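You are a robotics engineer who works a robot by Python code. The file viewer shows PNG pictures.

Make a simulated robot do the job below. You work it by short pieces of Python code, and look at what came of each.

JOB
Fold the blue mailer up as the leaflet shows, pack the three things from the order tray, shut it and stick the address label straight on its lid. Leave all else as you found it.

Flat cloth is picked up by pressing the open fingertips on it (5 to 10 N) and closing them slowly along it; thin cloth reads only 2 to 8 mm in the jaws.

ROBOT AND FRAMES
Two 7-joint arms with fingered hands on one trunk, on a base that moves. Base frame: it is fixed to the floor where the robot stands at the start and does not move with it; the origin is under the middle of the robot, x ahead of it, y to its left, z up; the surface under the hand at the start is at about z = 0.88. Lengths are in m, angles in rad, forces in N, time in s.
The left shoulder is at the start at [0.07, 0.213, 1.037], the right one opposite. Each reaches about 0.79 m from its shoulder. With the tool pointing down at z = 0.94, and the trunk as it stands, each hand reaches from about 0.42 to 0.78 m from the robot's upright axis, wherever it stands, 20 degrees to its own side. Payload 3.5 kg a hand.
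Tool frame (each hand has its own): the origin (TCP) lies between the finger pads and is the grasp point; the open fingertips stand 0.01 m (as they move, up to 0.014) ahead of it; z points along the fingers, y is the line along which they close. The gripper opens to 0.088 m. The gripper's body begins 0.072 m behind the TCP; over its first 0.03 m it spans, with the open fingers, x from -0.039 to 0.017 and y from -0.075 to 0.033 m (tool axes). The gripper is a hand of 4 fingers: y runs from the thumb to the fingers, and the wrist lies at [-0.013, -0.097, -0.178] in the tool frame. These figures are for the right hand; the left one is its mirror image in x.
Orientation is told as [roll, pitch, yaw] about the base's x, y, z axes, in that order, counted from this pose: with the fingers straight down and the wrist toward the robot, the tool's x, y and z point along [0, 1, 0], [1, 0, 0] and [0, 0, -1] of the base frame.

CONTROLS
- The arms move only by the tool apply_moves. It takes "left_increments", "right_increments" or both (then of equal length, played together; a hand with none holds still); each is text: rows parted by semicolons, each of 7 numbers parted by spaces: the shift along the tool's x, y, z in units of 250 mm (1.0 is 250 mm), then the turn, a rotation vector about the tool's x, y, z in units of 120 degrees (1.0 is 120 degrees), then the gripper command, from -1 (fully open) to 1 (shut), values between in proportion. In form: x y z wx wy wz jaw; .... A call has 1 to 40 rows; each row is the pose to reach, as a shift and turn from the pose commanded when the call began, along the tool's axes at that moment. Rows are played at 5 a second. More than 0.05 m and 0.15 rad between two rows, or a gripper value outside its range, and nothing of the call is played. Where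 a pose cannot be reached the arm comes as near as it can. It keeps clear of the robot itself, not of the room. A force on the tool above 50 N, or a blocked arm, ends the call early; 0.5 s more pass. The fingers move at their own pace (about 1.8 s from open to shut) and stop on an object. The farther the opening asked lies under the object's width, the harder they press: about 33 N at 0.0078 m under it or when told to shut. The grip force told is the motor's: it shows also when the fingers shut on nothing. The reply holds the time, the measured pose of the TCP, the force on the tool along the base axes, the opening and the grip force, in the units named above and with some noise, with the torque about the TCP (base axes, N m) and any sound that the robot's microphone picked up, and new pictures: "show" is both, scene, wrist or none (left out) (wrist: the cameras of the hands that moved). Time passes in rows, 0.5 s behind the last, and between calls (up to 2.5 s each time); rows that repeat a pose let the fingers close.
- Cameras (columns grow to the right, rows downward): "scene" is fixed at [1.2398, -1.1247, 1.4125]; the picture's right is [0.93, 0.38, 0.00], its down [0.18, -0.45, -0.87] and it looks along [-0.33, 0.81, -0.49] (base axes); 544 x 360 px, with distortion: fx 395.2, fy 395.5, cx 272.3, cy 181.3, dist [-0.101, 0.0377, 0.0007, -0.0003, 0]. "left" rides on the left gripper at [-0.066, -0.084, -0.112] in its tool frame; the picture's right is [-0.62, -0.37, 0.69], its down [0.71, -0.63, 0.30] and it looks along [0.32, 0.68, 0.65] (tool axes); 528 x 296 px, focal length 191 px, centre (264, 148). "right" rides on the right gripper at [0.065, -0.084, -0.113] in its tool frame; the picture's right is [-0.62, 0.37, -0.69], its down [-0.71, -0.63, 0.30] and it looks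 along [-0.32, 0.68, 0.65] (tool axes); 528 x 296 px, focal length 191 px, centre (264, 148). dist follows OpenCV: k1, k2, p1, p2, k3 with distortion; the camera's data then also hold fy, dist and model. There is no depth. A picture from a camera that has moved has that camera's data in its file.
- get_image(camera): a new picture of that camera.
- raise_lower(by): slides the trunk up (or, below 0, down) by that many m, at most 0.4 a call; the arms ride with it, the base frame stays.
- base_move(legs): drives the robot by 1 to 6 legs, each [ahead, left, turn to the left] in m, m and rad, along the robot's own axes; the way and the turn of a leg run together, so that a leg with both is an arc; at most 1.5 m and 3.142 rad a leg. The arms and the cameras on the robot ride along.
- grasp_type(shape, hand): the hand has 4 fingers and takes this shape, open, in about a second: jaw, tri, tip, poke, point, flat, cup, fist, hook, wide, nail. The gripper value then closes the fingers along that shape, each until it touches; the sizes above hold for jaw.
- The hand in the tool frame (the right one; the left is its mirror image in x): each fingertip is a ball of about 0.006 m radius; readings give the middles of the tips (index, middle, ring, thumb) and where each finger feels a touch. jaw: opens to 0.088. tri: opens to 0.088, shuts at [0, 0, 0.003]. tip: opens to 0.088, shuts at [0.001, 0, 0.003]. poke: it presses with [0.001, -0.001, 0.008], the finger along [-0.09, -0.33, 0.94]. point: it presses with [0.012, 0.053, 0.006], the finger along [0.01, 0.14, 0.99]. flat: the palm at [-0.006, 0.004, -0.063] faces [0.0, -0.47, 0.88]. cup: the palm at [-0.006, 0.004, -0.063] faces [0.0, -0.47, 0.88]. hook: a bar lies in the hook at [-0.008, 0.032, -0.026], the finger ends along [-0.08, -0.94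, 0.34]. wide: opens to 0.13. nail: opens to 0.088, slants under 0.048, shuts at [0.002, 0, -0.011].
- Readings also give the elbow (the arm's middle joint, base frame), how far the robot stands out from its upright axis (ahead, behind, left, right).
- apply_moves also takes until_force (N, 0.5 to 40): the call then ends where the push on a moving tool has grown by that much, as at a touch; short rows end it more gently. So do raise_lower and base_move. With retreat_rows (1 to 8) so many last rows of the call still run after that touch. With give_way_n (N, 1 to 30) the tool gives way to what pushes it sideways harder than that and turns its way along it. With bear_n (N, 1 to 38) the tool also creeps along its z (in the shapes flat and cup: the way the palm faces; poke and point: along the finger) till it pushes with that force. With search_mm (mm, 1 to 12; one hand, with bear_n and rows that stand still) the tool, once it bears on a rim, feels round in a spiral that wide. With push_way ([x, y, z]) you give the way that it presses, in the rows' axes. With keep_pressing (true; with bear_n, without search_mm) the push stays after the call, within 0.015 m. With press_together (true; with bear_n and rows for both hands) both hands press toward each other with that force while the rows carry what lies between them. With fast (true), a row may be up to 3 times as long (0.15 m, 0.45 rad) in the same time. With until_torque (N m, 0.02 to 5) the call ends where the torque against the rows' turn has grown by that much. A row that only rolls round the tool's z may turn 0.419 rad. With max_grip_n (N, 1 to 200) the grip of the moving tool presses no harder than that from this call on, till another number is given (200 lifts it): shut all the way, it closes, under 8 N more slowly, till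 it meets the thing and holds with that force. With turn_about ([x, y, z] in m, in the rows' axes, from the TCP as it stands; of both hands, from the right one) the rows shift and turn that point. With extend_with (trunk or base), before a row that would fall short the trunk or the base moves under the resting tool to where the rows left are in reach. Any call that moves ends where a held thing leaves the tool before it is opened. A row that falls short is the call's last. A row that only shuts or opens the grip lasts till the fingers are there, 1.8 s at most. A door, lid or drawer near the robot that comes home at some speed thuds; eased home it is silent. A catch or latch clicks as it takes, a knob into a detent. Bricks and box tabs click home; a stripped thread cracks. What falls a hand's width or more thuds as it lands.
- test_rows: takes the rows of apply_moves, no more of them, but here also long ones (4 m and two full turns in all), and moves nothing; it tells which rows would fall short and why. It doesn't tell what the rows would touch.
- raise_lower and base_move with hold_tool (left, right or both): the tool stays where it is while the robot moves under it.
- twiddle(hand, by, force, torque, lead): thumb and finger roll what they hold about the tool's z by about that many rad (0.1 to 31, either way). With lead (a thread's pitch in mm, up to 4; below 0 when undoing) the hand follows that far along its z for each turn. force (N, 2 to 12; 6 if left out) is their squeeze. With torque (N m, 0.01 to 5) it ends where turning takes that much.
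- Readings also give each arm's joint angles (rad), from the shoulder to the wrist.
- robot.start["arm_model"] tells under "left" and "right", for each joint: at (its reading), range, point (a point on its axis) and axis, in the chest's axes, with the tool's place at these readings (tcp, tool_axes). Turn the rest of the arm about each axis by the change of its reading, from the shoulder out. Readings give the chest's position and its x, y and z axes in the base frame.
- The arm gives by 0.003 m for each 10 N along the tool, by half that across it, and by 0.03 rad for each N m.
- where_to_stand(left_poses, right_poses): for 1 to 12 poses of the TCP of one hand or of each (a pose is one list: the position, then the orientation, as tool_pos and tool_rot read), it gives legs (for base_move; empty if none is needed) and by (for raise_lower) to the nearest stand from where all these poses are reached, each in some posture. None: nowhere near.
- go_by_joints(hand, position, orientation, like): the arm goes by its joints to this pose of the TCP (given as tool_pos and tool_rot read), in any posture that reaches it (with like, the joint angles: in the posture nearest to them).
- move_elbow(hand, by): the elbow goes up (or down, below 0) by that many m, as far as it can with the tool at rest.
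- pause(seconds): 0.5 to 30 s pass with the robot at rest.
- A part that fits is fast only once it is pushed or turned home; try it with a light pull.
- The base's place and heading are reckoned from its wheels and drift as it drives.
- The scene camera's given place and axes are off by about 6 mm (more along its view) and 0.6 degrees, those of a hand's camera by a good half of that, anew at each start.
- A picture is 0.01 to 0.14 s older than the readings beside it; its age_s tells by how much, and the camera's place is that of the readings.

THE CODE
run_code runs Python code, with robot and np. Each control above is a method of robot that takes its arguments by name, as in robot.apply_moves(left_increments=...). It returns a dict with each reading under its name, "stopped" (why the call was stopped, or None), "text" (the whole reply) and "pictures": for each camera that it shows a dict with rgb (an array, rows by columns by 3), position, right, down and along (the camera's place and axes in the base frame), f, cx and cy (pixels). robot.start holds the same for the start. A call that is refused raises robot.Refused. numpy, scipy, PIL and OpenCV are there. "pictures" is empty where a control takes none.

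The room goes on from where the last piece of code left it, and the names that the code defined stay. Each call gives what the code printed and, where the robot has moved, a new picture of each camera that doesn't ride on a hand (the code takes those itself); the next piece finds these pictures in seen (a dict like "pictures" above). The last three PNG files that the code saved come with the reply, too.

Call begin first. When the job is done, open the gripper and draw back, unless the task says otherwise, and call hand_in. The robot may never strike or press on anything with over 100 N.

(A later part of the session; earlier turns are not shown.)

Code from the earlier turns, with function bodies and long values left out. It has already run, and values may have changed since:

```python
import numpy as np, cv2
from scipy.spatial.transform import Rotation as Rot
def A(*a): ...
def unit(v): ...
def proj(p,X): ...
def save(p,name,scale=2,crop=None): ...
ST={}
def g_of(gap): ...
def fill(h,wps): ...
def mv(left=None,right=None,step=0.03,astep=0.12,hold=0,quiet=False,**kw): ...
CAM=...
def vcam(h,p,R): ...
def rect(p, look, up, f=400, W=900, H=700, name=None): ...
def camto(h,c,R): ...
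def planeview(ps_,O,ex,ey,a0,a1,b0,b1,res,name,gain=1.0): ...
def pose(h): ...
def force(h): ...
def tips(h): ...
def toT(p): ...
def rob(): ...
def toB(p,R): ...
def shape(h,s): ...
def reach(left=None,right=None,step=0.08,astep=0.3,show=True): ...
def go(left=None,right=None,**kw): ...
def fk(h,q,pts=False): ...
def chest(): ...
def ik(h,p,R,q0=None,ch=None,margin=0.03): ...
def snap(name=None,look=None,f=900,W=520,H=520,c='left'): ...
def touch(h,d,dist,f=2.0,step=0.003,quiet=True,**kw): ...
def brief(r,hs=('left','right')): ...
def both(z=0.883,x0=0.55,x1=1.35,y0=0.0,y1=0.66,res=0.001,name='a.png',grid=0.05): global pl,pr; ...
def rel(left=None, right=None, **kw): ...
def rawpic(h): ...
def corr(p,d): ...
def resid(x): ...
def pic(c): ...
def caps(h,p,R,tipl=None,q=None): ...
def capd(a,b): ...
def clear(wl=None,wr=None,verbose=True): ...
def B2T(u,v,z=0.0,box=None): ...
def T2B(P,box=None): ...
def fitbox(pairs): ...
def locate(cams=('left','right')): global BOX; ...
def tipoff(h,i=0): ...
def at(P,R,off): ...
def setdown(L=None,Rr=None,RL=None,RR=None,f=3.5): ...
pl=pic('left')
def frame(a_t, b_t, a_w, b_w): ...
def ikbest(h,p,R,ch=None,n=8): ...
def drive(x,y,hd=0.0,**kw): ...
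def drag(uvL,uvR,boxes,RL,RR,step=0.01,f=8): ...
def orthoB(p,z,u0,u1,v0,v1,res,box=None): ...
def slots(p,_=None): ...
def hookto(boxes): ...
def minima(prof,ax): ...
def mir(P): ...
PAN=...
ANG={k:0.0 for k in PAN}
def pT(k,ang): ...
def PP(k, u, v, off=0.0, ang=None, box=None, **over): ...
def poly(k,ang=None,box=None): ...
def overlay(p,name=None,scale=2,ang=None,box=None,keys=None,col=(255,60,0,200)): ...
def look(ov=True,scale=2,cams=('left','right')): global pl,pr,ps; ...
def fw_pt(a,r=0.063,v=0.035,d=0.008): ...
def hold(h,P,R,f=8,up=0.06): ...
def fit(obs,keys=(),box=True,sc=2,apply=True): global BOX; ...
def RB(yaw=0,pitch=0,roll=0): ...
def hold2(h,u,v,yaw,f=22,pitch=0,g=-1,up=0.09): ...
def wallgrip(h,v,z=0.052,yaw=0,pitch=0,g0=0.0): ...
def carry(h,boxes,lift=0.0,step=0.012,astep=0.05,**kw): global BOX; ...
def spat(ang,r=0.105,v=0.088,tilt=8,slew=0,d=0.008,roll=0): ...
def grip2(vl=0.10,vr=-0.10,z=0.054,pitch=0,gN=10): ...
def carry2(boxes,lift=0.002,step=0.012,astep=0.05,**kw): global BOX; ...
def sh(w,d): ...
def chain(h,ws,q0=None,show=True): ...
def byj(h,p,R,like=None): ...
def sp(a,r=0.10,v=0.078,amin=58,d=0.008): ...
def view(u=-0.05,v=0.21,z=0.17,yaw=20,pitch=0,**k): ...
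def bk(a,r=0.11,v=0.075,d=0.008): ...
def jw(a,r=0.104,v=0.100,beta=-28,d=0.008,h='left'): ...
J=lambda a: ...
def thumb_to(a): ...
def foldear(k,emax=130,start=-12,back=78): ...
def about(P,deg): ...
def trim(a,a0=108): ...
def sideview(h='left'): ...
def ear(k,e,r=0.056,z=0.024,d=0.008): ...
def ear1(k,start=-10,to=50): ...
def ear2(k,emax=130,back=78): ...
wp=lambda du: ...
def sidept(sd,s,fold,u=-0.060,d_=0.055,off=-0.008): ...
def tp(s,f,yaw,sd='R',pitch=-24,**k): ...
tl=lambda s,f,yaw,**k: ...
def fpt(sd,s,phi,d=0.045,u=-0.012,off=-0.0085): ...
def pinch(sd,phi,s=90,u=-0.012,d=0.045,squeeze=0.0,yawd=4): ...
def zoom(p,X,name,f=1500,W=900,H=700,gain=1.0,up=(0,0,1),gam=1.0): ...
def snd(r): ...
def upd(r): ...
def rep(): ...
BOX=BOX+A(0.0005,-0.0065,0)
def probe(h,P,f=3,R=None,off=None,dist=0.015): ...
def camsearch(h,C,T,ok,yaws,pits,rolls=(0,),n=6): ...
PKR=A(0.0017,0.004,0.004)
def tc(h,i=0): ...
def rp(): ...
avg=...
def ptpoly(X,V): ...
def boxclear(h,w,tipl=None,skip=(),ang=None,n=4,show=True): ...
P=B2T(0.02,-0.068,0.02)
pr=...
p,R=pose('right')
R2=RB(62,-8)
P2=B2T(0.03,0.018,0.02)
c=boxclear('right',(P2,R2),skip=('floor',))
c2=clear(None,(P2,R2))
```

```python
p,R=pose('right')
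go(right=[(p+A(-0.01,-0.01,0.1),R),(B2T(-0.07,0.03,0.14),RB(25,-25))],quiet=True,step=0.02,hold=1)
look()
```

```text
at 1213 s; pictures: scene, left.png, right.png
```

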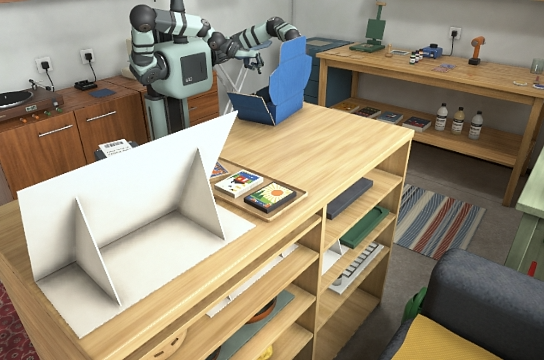

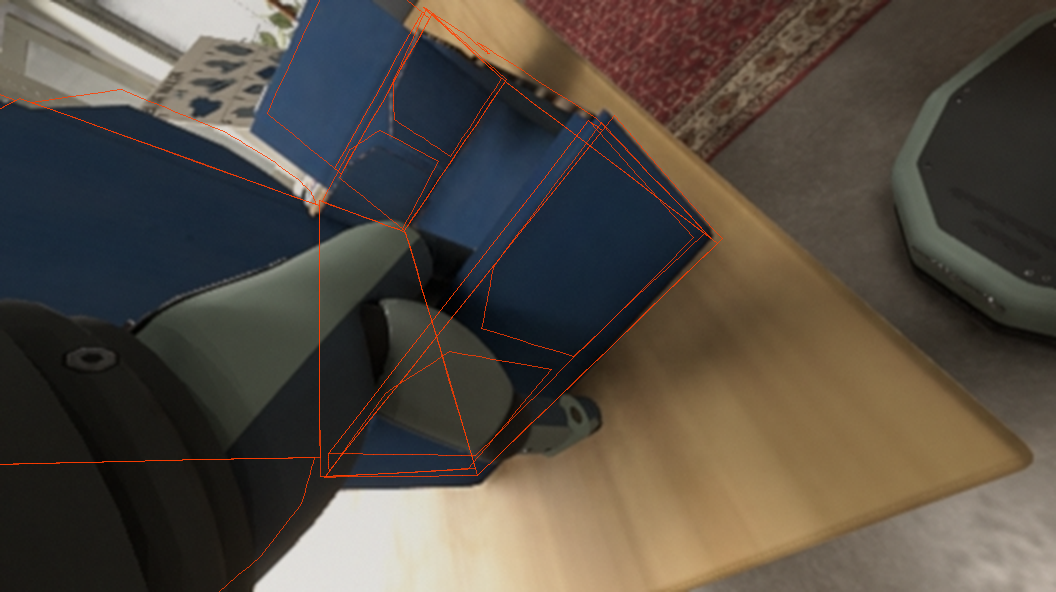

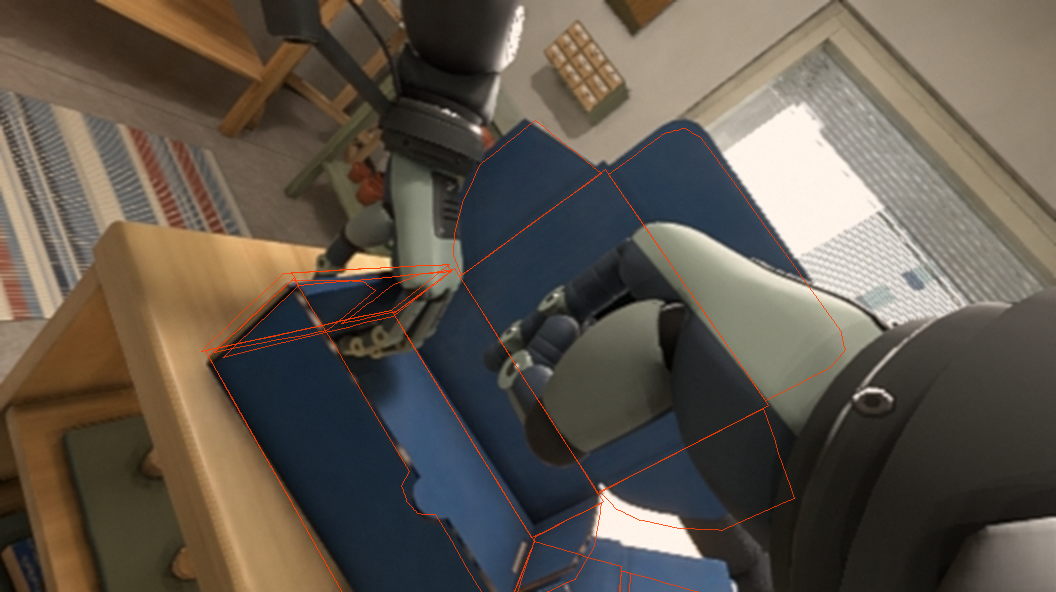

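```python
fit([(pl,'sL',-0.077,0.118,712,235),(pl,'sL',0.077,0.118,478,485),(pl,'sL',-0.077,0.191,607,111),(pr,'sL',-0.077,0.118,208,361),(pr,'sL',-0.077,0.191,292,284),(pr,'floor',0.04,-0.112,520,557)],keys=(),box=True)
print([T2B(t).round(4) for t in tips('left')])
th=T2B(tips('left')[3]); d=B2T(th[0],0.1245,th[2])-tips('left')[3]
r=rel(left=d,step=0.002,hold=2,quiet=True); rp()
R=RB(10,-25); w=at(B2T(-0.052,0.1115,0.095),R,PKR); clear(None,w)
go(right=[sh(w,(-0.02,-0.02,0.015)),w],step=0.015,hold=2,quiet=True)
r=touch('right',A(0,0,-1),0.02,3,0.0015); rp()
```

```text
box [0.5711 0.4294 9.7149] {} res [-0.2 -0.9  0.5 -1.5 -2.4  0.4 -0.5 -0.8 -1.  -1.1  0.1 -0.7]
[array([-0.0076,  0.0945,  0.0201]), array([0.006 , 0.0935, 0.0194]), array([0.0192, 0.0931, 0.0233]), array([-0.0006,  0.1411,  0.0208])]
L [0.0774, 0.0764, 0.0759, 0.124] touch [None, None, None, None] [ 0.3 -0.  -0.2] 0.0 | R [-0.0746  0.034   0.1436] None [-0.2  0.2  0.1]
left ik err 0.0000 q [ 2.09  0.56  1.07  1.41  0.74 -0.76 -1.83] lowest 0.055 th1
right ik err 0.0000 q [ 2.46 -0.04  1.18  1.91  0.95  0.38  0.09] lowest 0.109 th1
hand-hand [(np.float64(0.016), 'palm1', 'f0a'), (np.float64(0.017), 'palm1', 'f1a'), (np.float64(0.017), 'palm1', 'f0b')]
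L [0.0775, 0.0766, 0.0761, 0.1241] touch [None, None, None, None] [-1.2 -0.3  0.2] 0.0 | R [-0.0565  0.1091  0.0843] [-0.0557  0.1099  0.077 ] [-1.   0.1  1.4]
at 1220 s; pictures: scene
```

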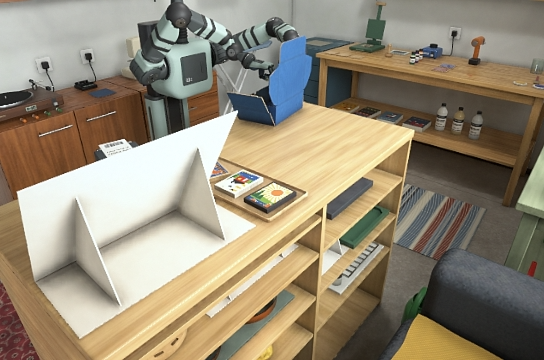

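```python
R=pose('right')[1]
for f in (8,16,24,32):
    r=rel(right=(0,0,0),hold=8,bear_n=f,push_way=list(R.T@A(0,0,-1)),keep_pressing=True,quiet=True); rp(); print('   tip',T2B(tips('right')[0]).round(4))
    if 'click' in r['text'] or tc('right') is None or tc('right')[2]<0.070: break
look(ov=False)
q=zoom(pr,B2T(-0.07,0.113,0.06),'a.png',f=1600,gain=2.2,gam=0.8)
```

```text
!! heard: click, click
L [0.0774, 0.0765, 0.076, 0.124] touch [None, None, None, None] [0.1 0.3 0.3] 0.0 | R [-0.0557  0.1092  0.081 ] [-0.047   0.1092  0.0753] [-0.   0.4  7.1]
   tip [-0.0505  0.1112  0.0786]
at 1222 s; pictures: scene, left.png, right.png, a.png
```

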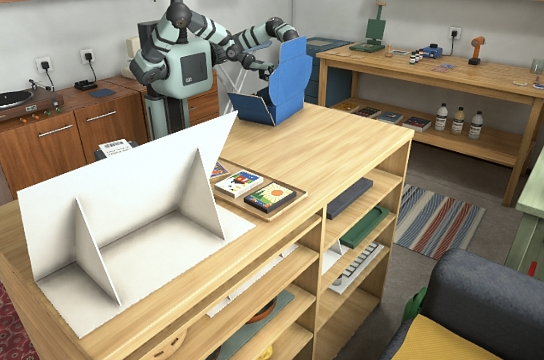

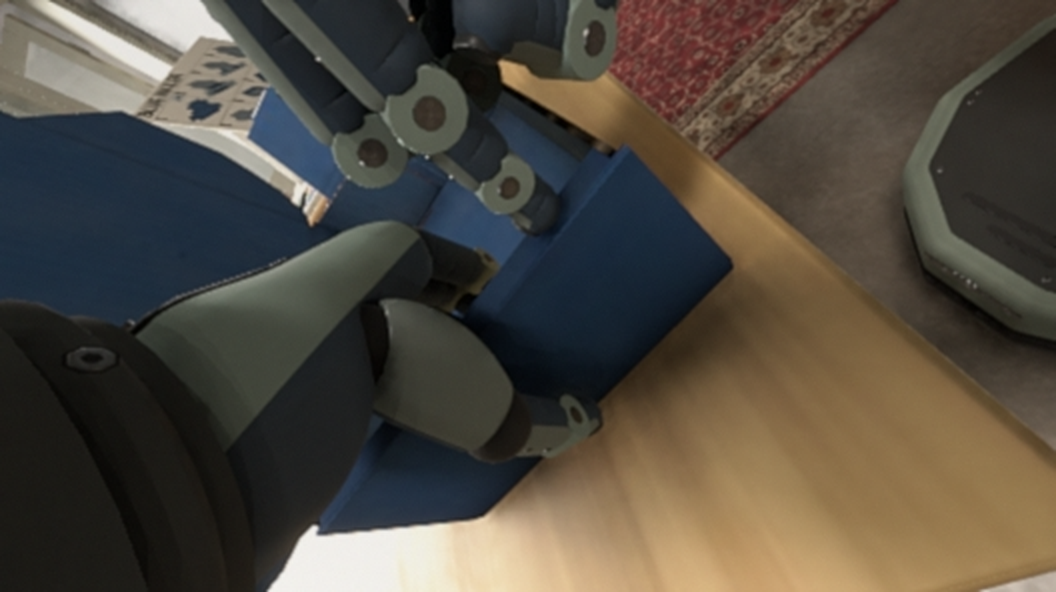

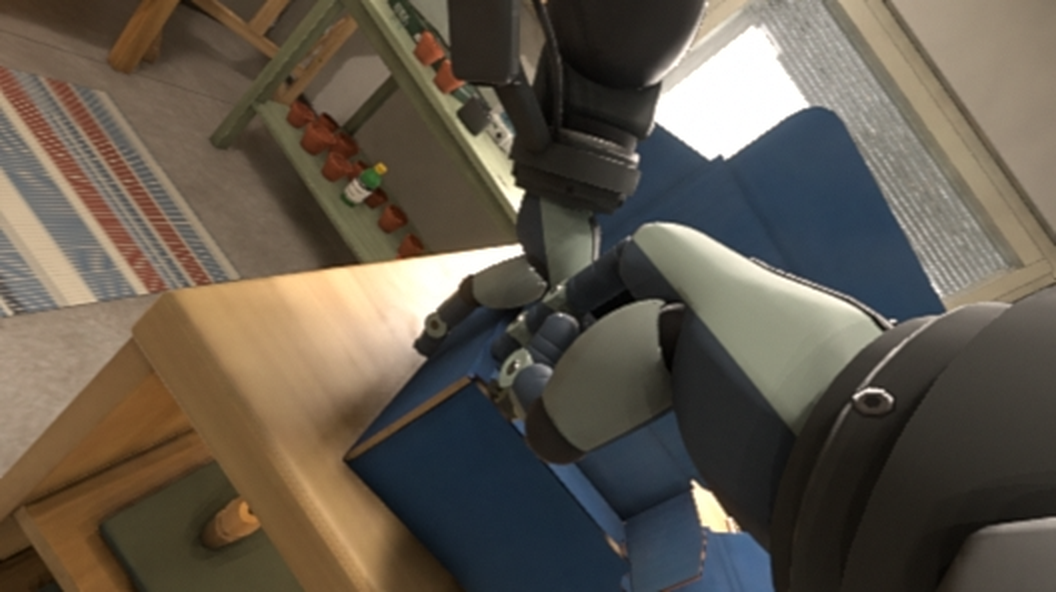

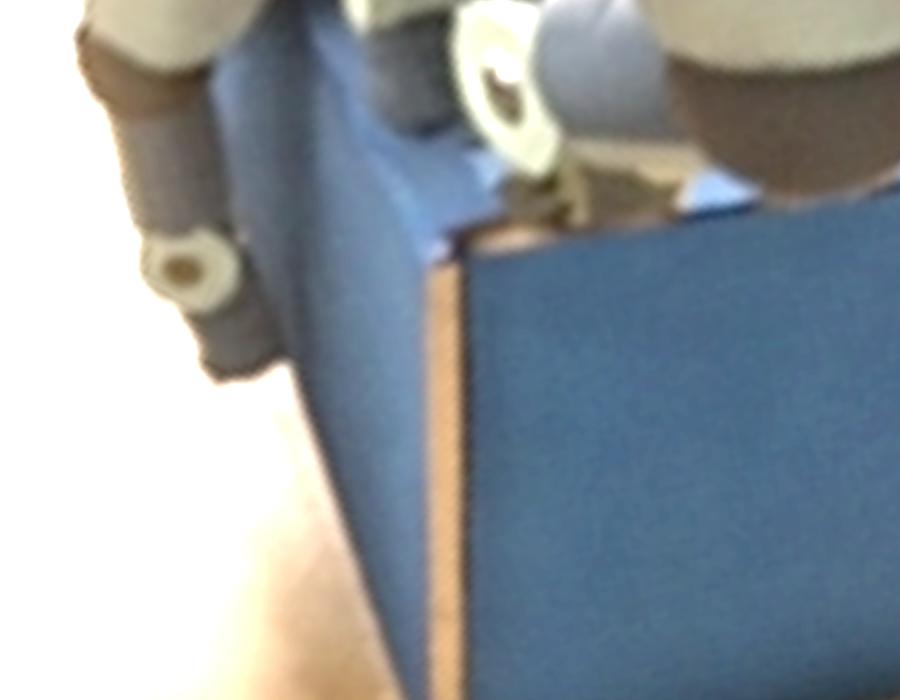

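```python
r=rel(right=(0,0,0),hold=6,bear_n=14,push_way=list(R.T@A(0,0,-1)),quiet=True); rp()
r=rel(right=(-0.002,0,0.03),step=0.005,quiet=True)
go(right=[(B2T(-0.06,0.0,0.14),RB(25,-15)),(B2T(-0.04,-0.10,0.15),RB(50,0))],quiet=True)
r=rel(left=(0,0.008,0),quiet=True,step=0.004)
r=rel(left=(0,0,0.085),step=0.012,quiet=True,until_force=4)
go(left=[(B2T(-0.04,0.19,0.16),RB(-55,0))],quiet=True,hold=2)
ANG.update(sL=90,rL=90,iL=90)
look()
```

```text
L [0.0774, 0.0764, 0.0759, 0.124] touch [None, None, None, None] [-0.8  0.4  0. ] 0.0 | R [-0.0544  0.1091  0.0804] [-0.0512  0.1102  0.0752] [ 3.6  1.9 14.1]
at 1236 s; pictures: scene, left.png, right.png
```

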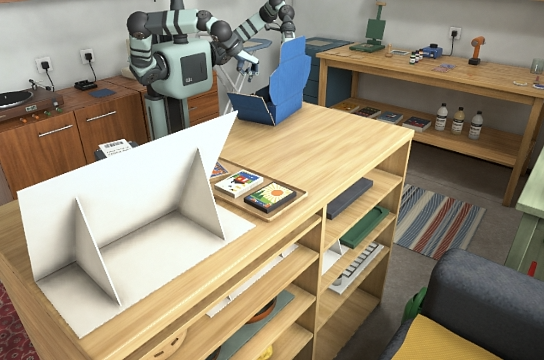

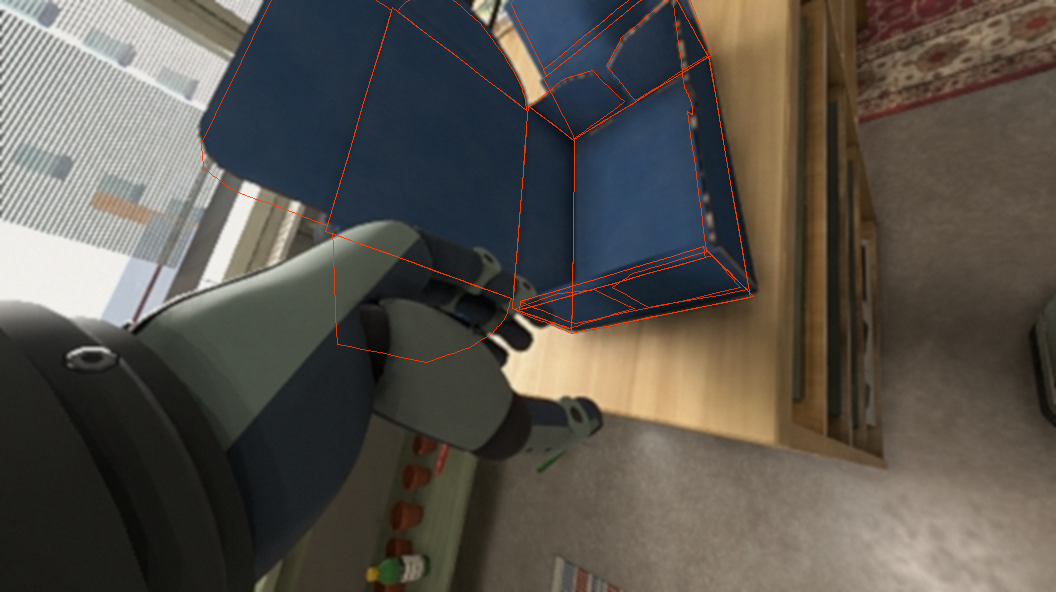

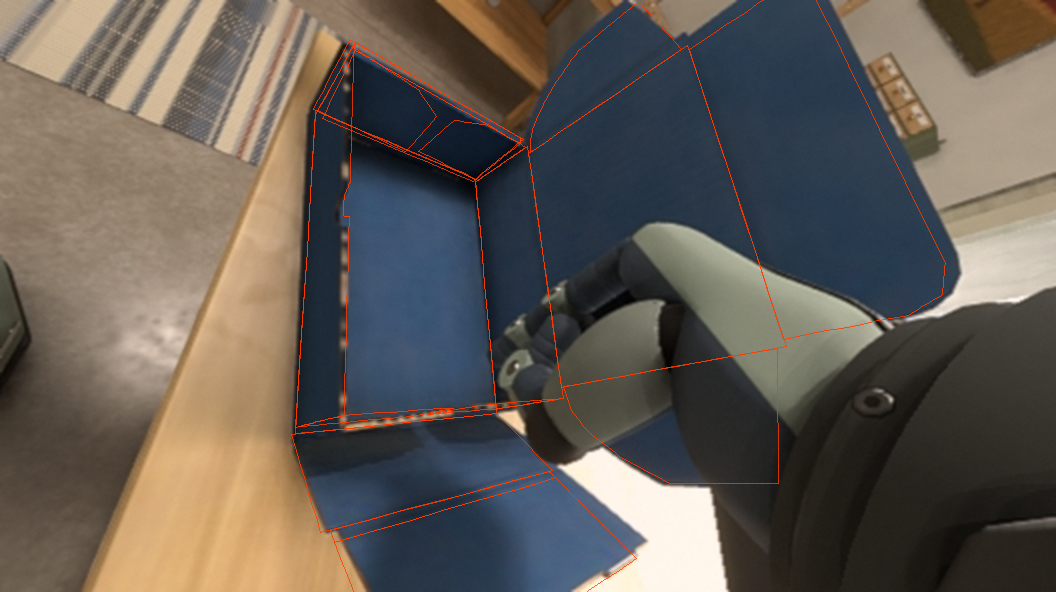

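```python
fit([(pl,'sL',-0.077,0.118,757,290),(pl,'sL',0.077,0.118,572,329),(pl,'sL',-0.077,0.191,718,247),(pr,'sL',-0.077,0.191,346,40),(pr,'F',-0.149,-0.1143,343,428),(pr,'floor',-0.076,-0.118,293,438)],keys=(),box=True)
R=RB(-89,0)
go(left=[(B2T(0.0,0.16,0.12),R,g_of(0.04)),(B2T(0.0,0.114,0.105),R,g_of(0.04))],quiet=True)
r=go(left=[(B2T(0.0,0.114,0.035),R,g_of(0.04))],step=0.01,until_force=4,quiet=True)
r=mv(left=[(None,None,1.0)],hold=7,max_grip_n=10)
def carry1(h,boxes,lift=0.0,step=0.01,astep=0.04,**kw):
    global BOX
    p,R=pose(h); loc=T2B(p); Rl=Rot.from_euler('z',-BOX[2],degrees=True).as_matrix()@R
    W=[(B2T(loc[0],loc[1],loc[2]+lift,b),Rot.from_euler('z',b[2],degrees=True).as_matrix()@Rl) for b in boxes]
    r=go(**{h:W},step=step,astep=astep,**kw); BOX=np.array(boxes[-1],float); return r
r=carry1('left',[A(0.555,0.424,5),A(0.542,0.42,0)],hold=2)
r=mv(left=[(None,None,g_of(0.04))],hold=5,quiet=True)
rel(left=(0,0,0.075),step=0.012,quiet=True,until_force=4)
go(left=[(B2T(-0.04,0.19,0.16),RB(-55,0))],right=[(B2T(-0.04,-0.13,0.17),RB(50,0))],quiet=True,hold=2)
look()
```

```text
box [ 0.5703  0.4258 10.3188] {} res [-0.  -0.   1.1  0.5 -0.6  0.1 -0.5  0.7  0.1 -1.6 -0.3  1.9]
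t=1244.0 stop=None
  left p=[0.5515 0.5395 0.9164] rpy=[  0.1  -0.2 -78.9] F=[ 0.4 -0.7  0.4] gap=0.0029 g=9.7
  | left_touch: [[-0.0039, 0.0029, 0.0036], [0.008, 0.0033, 0.0042], [0.0232, 0.0026, 0.0001], [0.0008, -0.0055, 0.0035]]
t=1245.7 stop=None
  left p=[0.5436 0.5341 0.9175] rpy=[ -0.1  -0.2 -89. ] F=[-0.2  0.  -0.7] gap=0.0025 g=10.5
  | left_touch: [[-0.0069, 0.0047, 0.0037], [0.0088, 0.0022, 0.0026], -, [-0.0012, -0.0064, 0.0034]]
at 1254 s; pictures: scene, left.png, right.png
```

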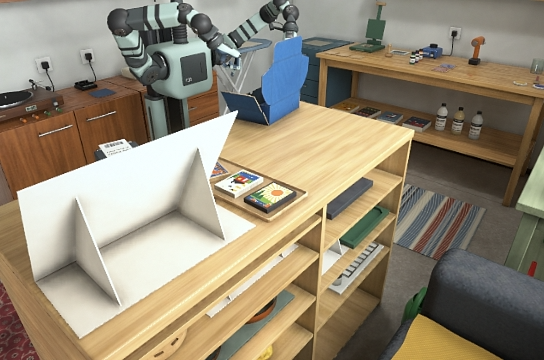

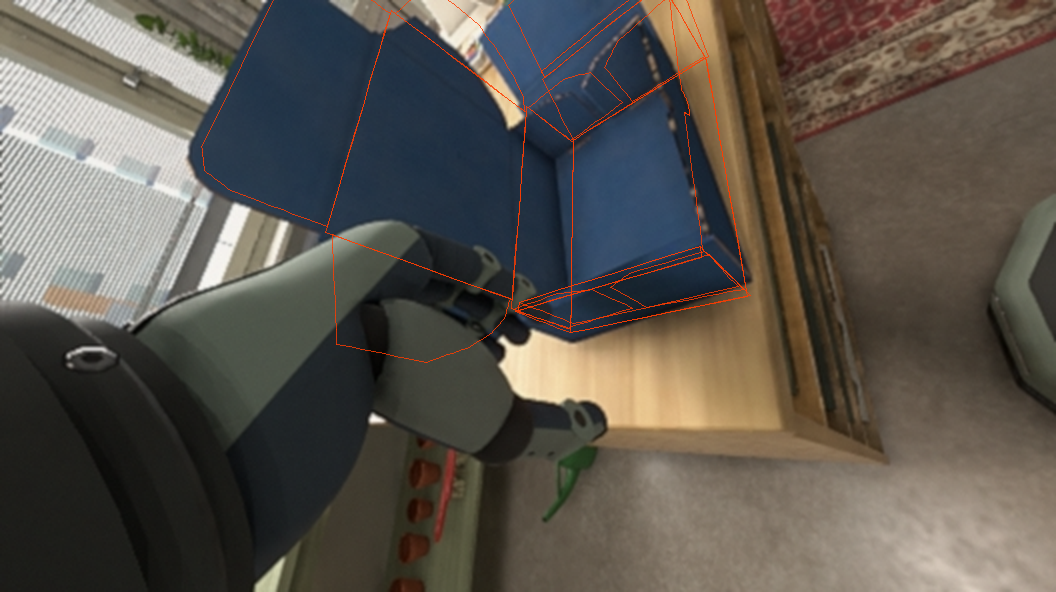

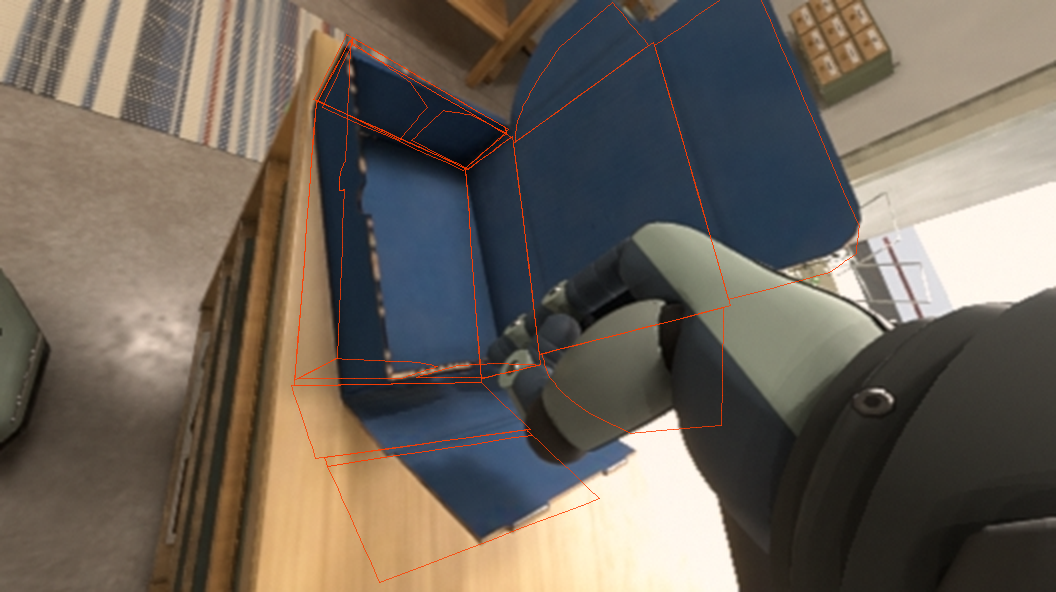

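```python
fit([(pl,'sL',-0.077,0.118,749,279),(pl,'sL',0.077,0.118,573,342),(pl,'sL',-0.077,0.191,712,236),(pl,'floor',0.077,-0.115,557,158),(pr,'sL',-0.077,0.191,347,43),(pr,'F',-0.149,-0.1143,389,378),(pr,'floor',-0.076,-0.118,342,400)],keys=(),box=True)
def square(dist=0.525,v=0.0):
    P=B2T(-dist,v); c=rob()
    a=np.radians(c[2]); d=P[:2]-c[:2]
    legs=[[float(np.cos(a)*d[0]+np.sin(a)*d[1]),float(-np.sin(a)*d[0]+np.cos(a)*d[1]),0.0]]
    if abs(BOX[2]-c[2])>1: legs.append([0,0,float(np.radians(BOX[2]-c[2]))])
    print(legs); r=upd(robot.base_move(legs=legs)); print(r['stopped'],rob())
go(left=[(B2T(-0.13,0.19,0.19),RB(-55,0))],right=[(B2T(-0.13,-0.13,0.19),RB(50,0))],quiet=True)
square(0.525)
go(left=[(B2T(-0.04,0.19,0.16),RB(-55,0))],right=[(B2T(-0.04,-0.15,0.18),RB(50,0))],quiet=True,hold=2)
look()
```

```text
box [0.5552 0.419  7.413 ] {} res [ 0.5  0.1 -0.1 -0.7 -1.5 -0.3 -0.9  0.7 -1.4  1.2  0.3 -0.8 -1.3 -0.3]
[[0.03120925593292848, -0.06821911546212633, 0.0], [0, 0, 0.14018504211647453]]
None [0.0347 0.3503 7.3451]
at 1259 s; pictures: scene, left.png, right.png
```

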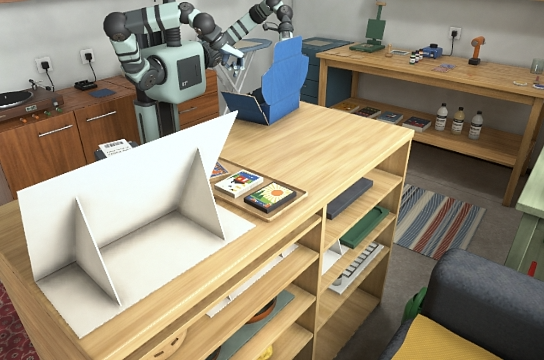

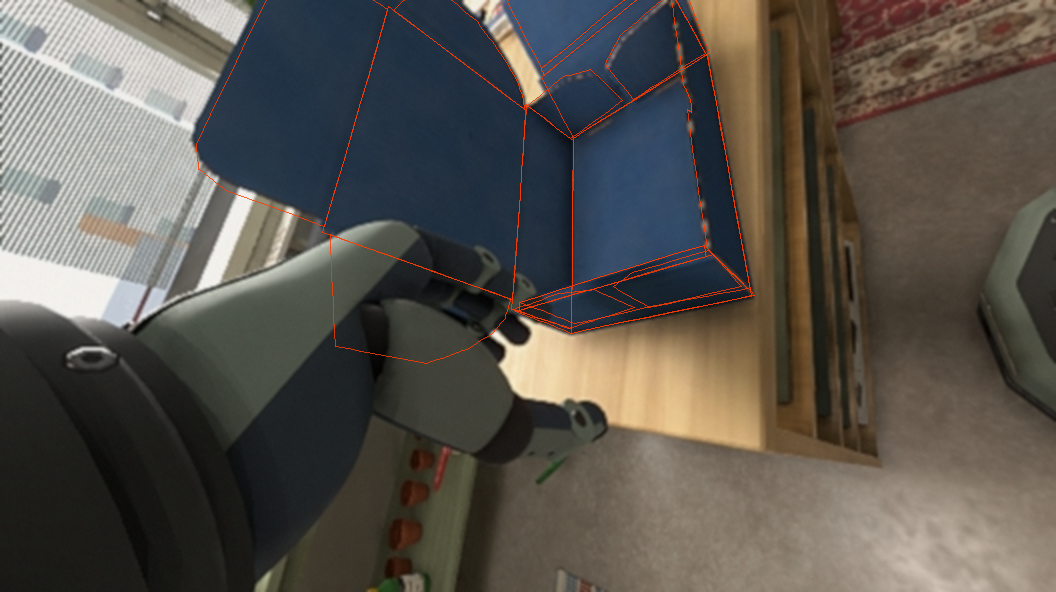

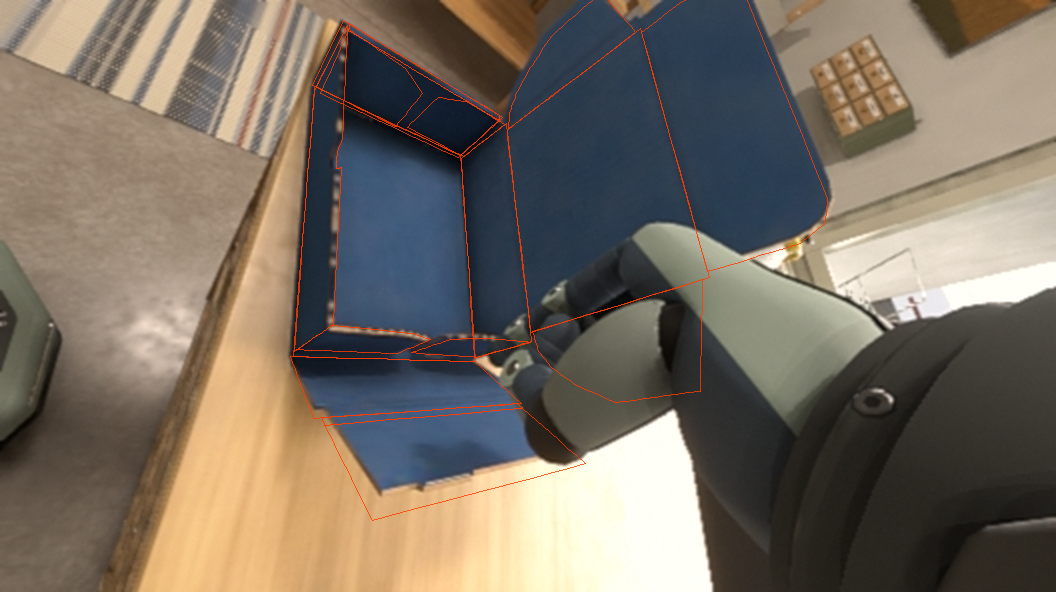

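```python
fit([(pr,'iR',-0.071,-0.268,381,492),(pr,'sR',-0.077,-0.191,314,409)],['sR','rR'],box=False)
shape('right','nail')
go(right=[(B2T(-0.06,-0.26,0.19),RB(55,-20),0.0)],left=[(B2T(-0.012,0.12,0.14),RB(-70,0),-1)],quiet=True)
hold2('left',-0.005,0.040,-78,f=20,up=0.12)
w=tp(43,0,62,d_=0.060)
print(T2B(w[0])); boxclear('right',w); boxclear('right',sh(w,(-0.012,-0.025,0.035)))
go(right=[sh(w,(-0.012,-0.03,0.08)),sh(w,(-0.012,-0.025,0.03)),w],step=0.012,until_force=4,hold=1)
print(T2B(tips('right')[3]))
look()
```

```text
box [0.5552 0.419  7.413 ] {'sR': np.float64(56.3), 'rR': np.float64(2.3)} res [-0.3 -0.1  1.1  0.2]
t=1269.3 stop=None
  left p=[0.547  0.4589 0.8903] rpy=[  0.9  -1.9 -70.6] F=[-2.8  3.5 19.9] gap=0.0863 g=0.1
  | left_touch: [-, [0.0071, 0.0527, 0.0096], -, [-0.0002, -0.05, 0.0067]]
[-0.0394 -0.1984  0.0921]
right ik 0.000 [(-0.005, 'f1b', 'iR'), (-0.003, 'f2b', 'iR'), (-0.002, 'f2a', 'iR'), (0.001, 'f0b', 'iR')]
right ik 0.000 [(0.013, 'f0b', 'iR'), (0.031, 'f0a', 'iR'), (0.032, 'f1a', 'iR'), (0.033, 'f1b', 'iR')]
t=1274.0 stop=stopped in row 10 (right hand): FORCE; 
  right p=[0.5338 0.1958 0.9987] rpy=[  0.1 -23.9  69.1] F=[ 0.   0.5 -0.4] gap=0.0437 g=0.0
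  | left_touch: [-, [0.0073, 0.0527, 0.009], -, [-0.0006, -0.0529, 0.0069]]
[-0.0651 -0.2443  0.1164]
at 1274 s; pictures: scene, left.png, right.png
```

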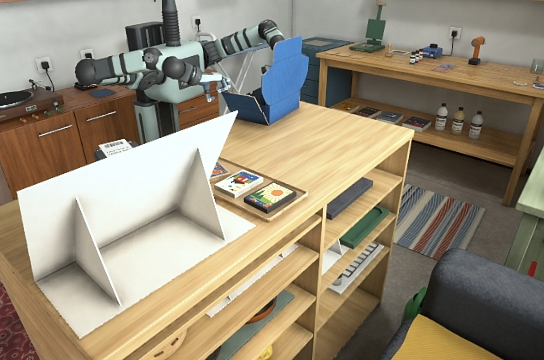

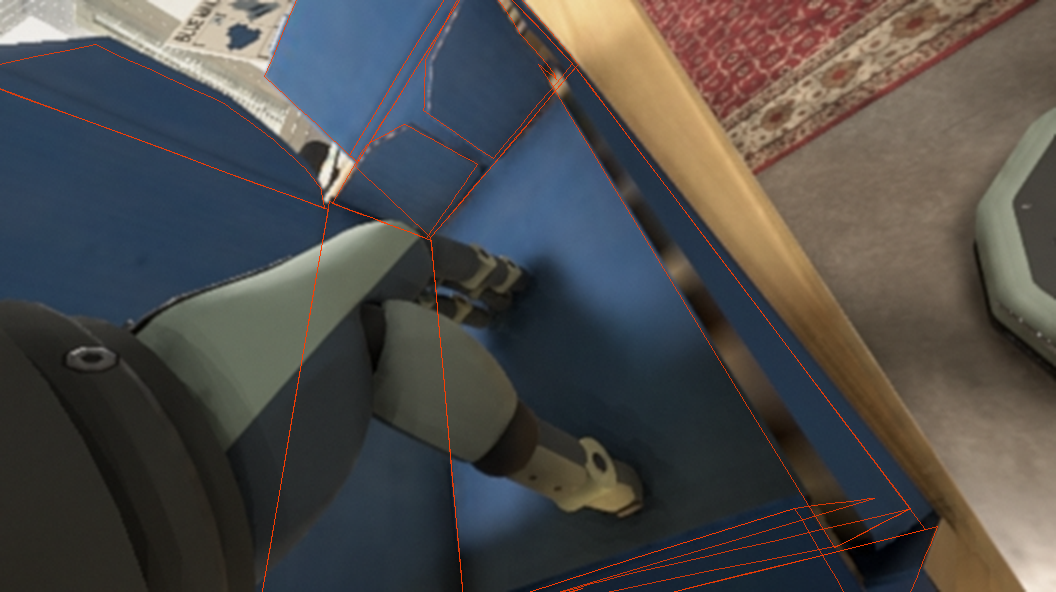

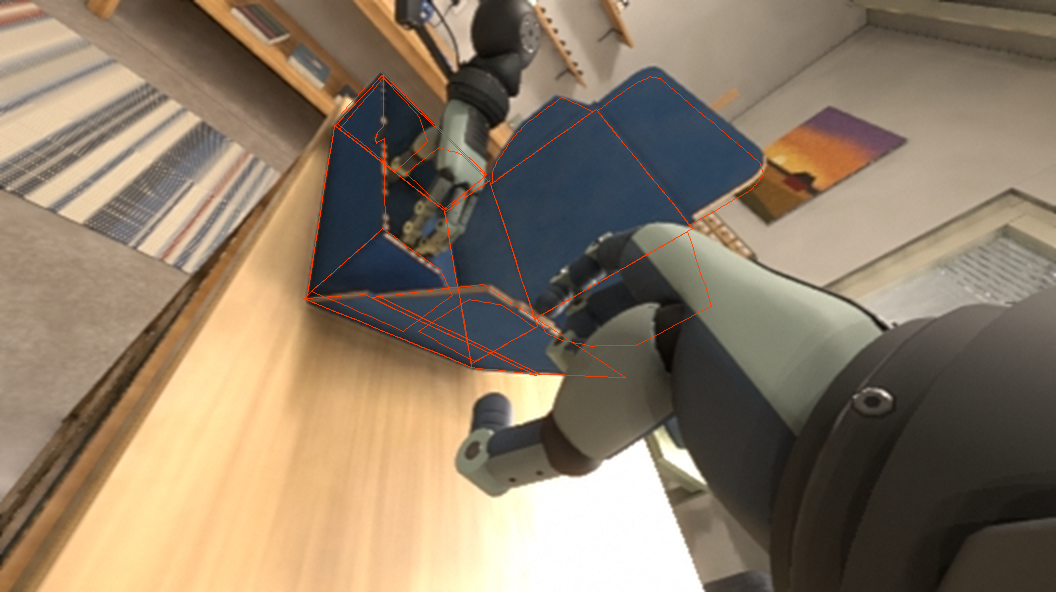

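```python
p,R=pose('right')
w=tp(53,1,64,d_=0.058); w1=sh(w,B2T(0,-0.016,0.028)-B2T(0,0,0))
boxclear('right',w); boxclear('right',w1); boxclear('right',(p+A(0,0,0.025),R))
go(right=[(p+A(0,0,0.025),R),w1,w],step=0.008,until_force=4,hold=1)
go(right=[tp(62,15,66),tp(75,20,72)],step=0.008,hold=1,quiet=True)
go(right=[tp(83,20,72),tp(90,22,72)],step=0.006,hold=3)
ANG.update(sR=90,rR=11,iR=11); look()
```

```text
right ik 0.000 [(0.008, 'f1b', 'iR'), (0.009, 'th2', 'iR'), (0.013, 'f2b', 'iR'), (0.017, 'th1', 'iR')]
right ik 0.000 [(0.017, 'th2', 'iR'), (0.031, 'f0b', 'iR'), (0.038, 'f1b', 'iR'), (0.04, 'f2a', 'iR')]
right ik 0.000 [(0.029, 'f0b', 'iR'), (0.041, 'th2', 'iR'), (0.046, 'f1a', 'iR'), (0.047, 'f0a', 'iR')]
t=1278.7 stop=None
  right p=[0.537  0.2356 0.9883] rpy=[ -0.2 -24.3  71.7] F=[-0.4 -0.8  1. ] gap=0.0437 g=0.1
  | left_touch: [-, [0.0078, 0.0527, 0.0089], -, [-0.0028, -0.0533, 0.0059]]
  | right_touch: [-, -, [-0.0211, -0.0017, -0.0262], -]
t=1284.0 stop=None
  right p=[0.5196 0.3405 1.0192] rpy=[  0.3 -24.   79.6] F=[ 1.1 -1.  -0.1] gap=0.0442 g=0.1
  | left_touch: [-, [0.0075, 0.0531, 0.0105], -, [-0.0023, -0.0534, 0.0068]]
  | right_touch: [-, -, -, [0.006, -0.0255, -0.0053]]
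at 1285 s; pictures: scene, left.png, right.png
```

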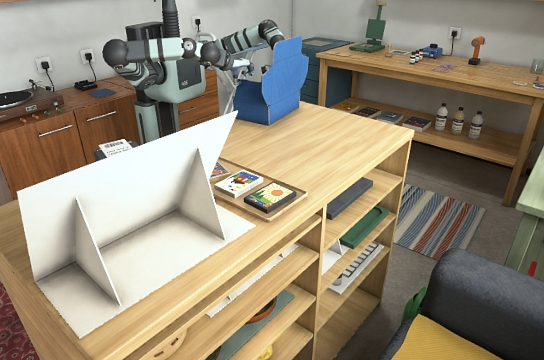

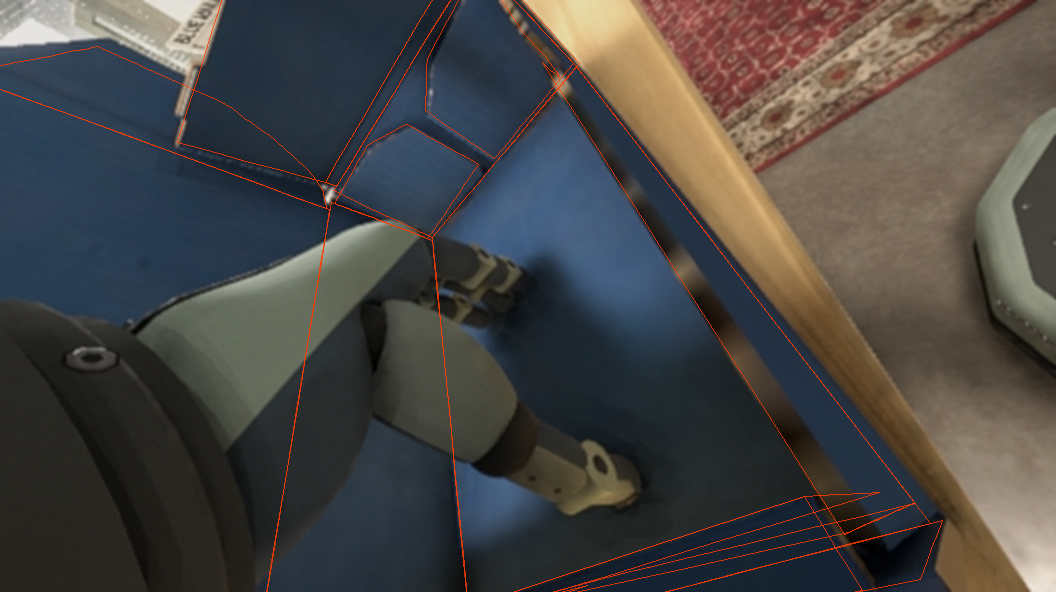

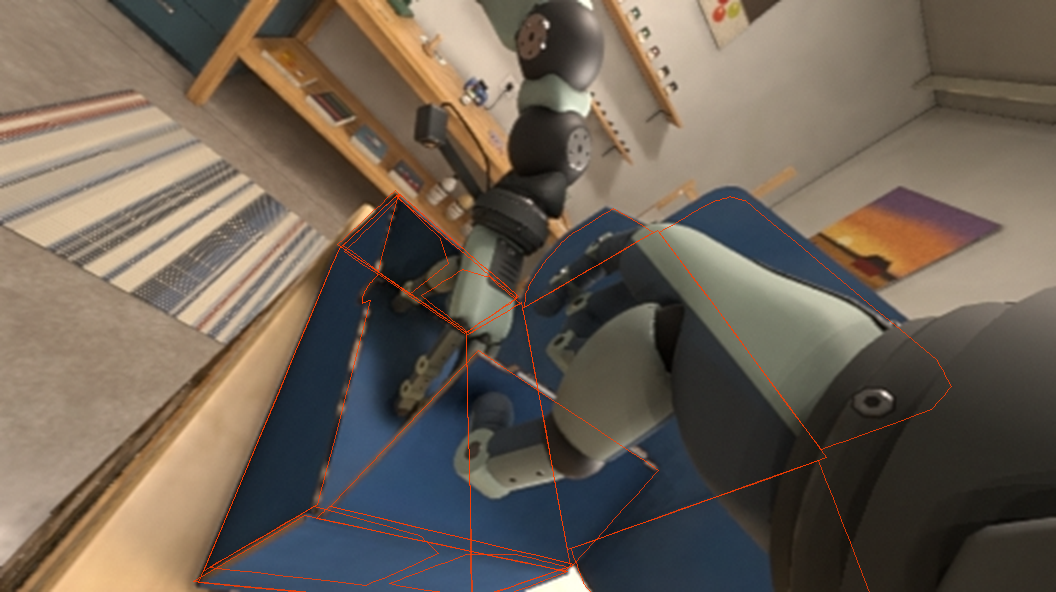

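```python
tr=lambda s,f,yaw,**k: tp(s,f,yaw,'R',**{**dict(u=-0.058),**k})
print(clear(None,tr(90,80,72,d_=0.052,u=-0.052),False))
go(right=[tr(90,35,72,d_=0.056,u=-0.056),tr(90,50,72,d_=0.054,u=-0.054),tr(90,65,72,d_=0.053,u=-0.052),tr(90,80,72,d_=0.052,u=-0.052)],step=0.006,hold=3)
ANG.update(sR=90,rR=50,iR=30); overlay(pic('right'),'a.png')
go(right=[tr(90,55,72,d_=0.054),tr(90,30,72),tr(75,28,72),tr(60,28,72),tr(45,25,72)],step=0.012,quiet=True)
p,R=pose('right'); go(right=[(p+A(0,-0.015,0.06),R),(B2T(-0.02,-0.28,0.16),RB(60,-5))],quiet=True,hold=1)
ANG.update(sR=56,rR=25,iR=5); look(cams=('right',))
```

```text
0.03400513406343575
t=1289.9 stop=None
  right p=[0.5169 0.3818 0.9803] rpy=[ -0.1 -23.5  79.3] F=[ 0.3 -2.   0.5] gap=0.0447 g=0.1
  | left_touch: [-, [0.0072, 0.0522, 0.009], -, [-0.0047, -0.0528, 0.0061]]
  | right_touch: [-, -, -, [-0.0007, -0.0305, -0.0051]]
at 1297 s; pictures: scene, a.png, right.png
```

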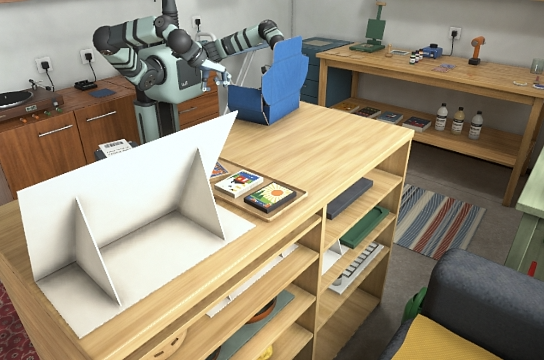

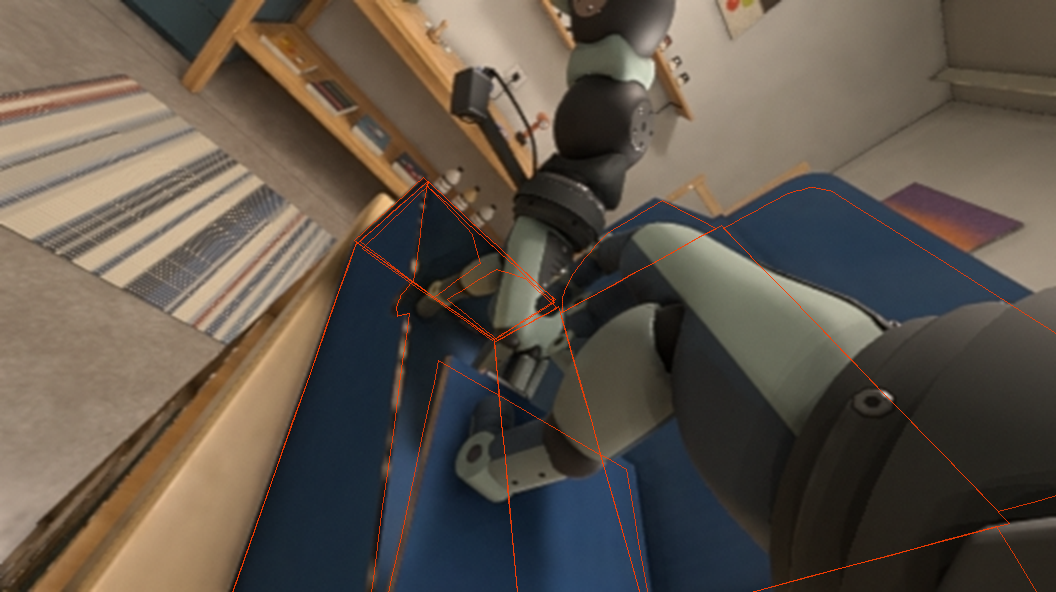

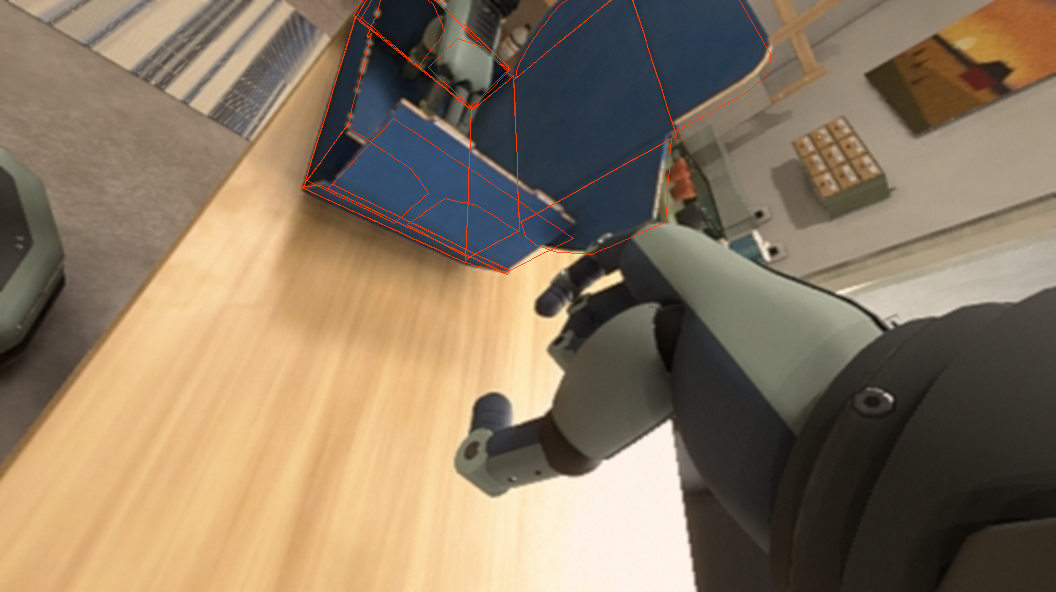

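```python
fit([(pr,'iR',-0.071,-0.268,401,100),(pr,'iR',0.071,-0.268,574,219),(pr,'sR',-0.077,-0.191,305,186),(pr,'sR',0.077,-0.191,507,271)],['sR','rR'],box=False)
shape('right','jaw')
seq=[pinch('R',35,42),pinch('R',45,60),pinch('R',55,78),pinch('R',65),pinch('R',78),pinch('R',90)]
print([round(clear(None,w,False),3) for w in seq])
go(right=[(seq[0][0]+A(0,-0.02,0.04),seq[0][1],seq[0][2])],quiet=True,hold=2)
go(right=seq[:1],quiet=True,step=0.015)
go(right=seq[1:],step=0.007,astep=0.08,hold=3); print(np.array([T2B(t) for t in tips('right')]))
ANG.update(sR=90,rR=63,iR=27); look()
```

```text
box [0.5552 0.419  7.413 ] {'sR': np.float64(56.6), 'rR': np.float64(35.0)} res [-1.8 -0.9 -1.1  1.4  8.1 -0.8  0.2  1.2]
[np.float64(0.176), np.float64(0.146), np.float64(0.103), np.float64(0.07), np.float64(0.06), np.float64(0.053)]
t=1309.8 stop=None
  right p=[0.5577 0.3216 0.9512] rpy=[  0.1 -31.2  93.2] F=[ 0.1 -0.4  2.1] gap=0.0551 g=0.1
  | left_touch: [-, [0.0072, 0.0537, 0.0085], -, [-0.0036, -0.0516, 0.0057]]
  | right_touch: [-, [-0.0093, 0.0348, 0.0108], -, -]
[[-0.0132 -0.0659  0.0856]
 [ 0.0016 -0.0662  0.0851]
 [ 0.015  -0.0687  0.0877]
 [-0.0116 -0.126   0.0502]]
at 1310 s; pictures: scene, left.png, right.png
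```

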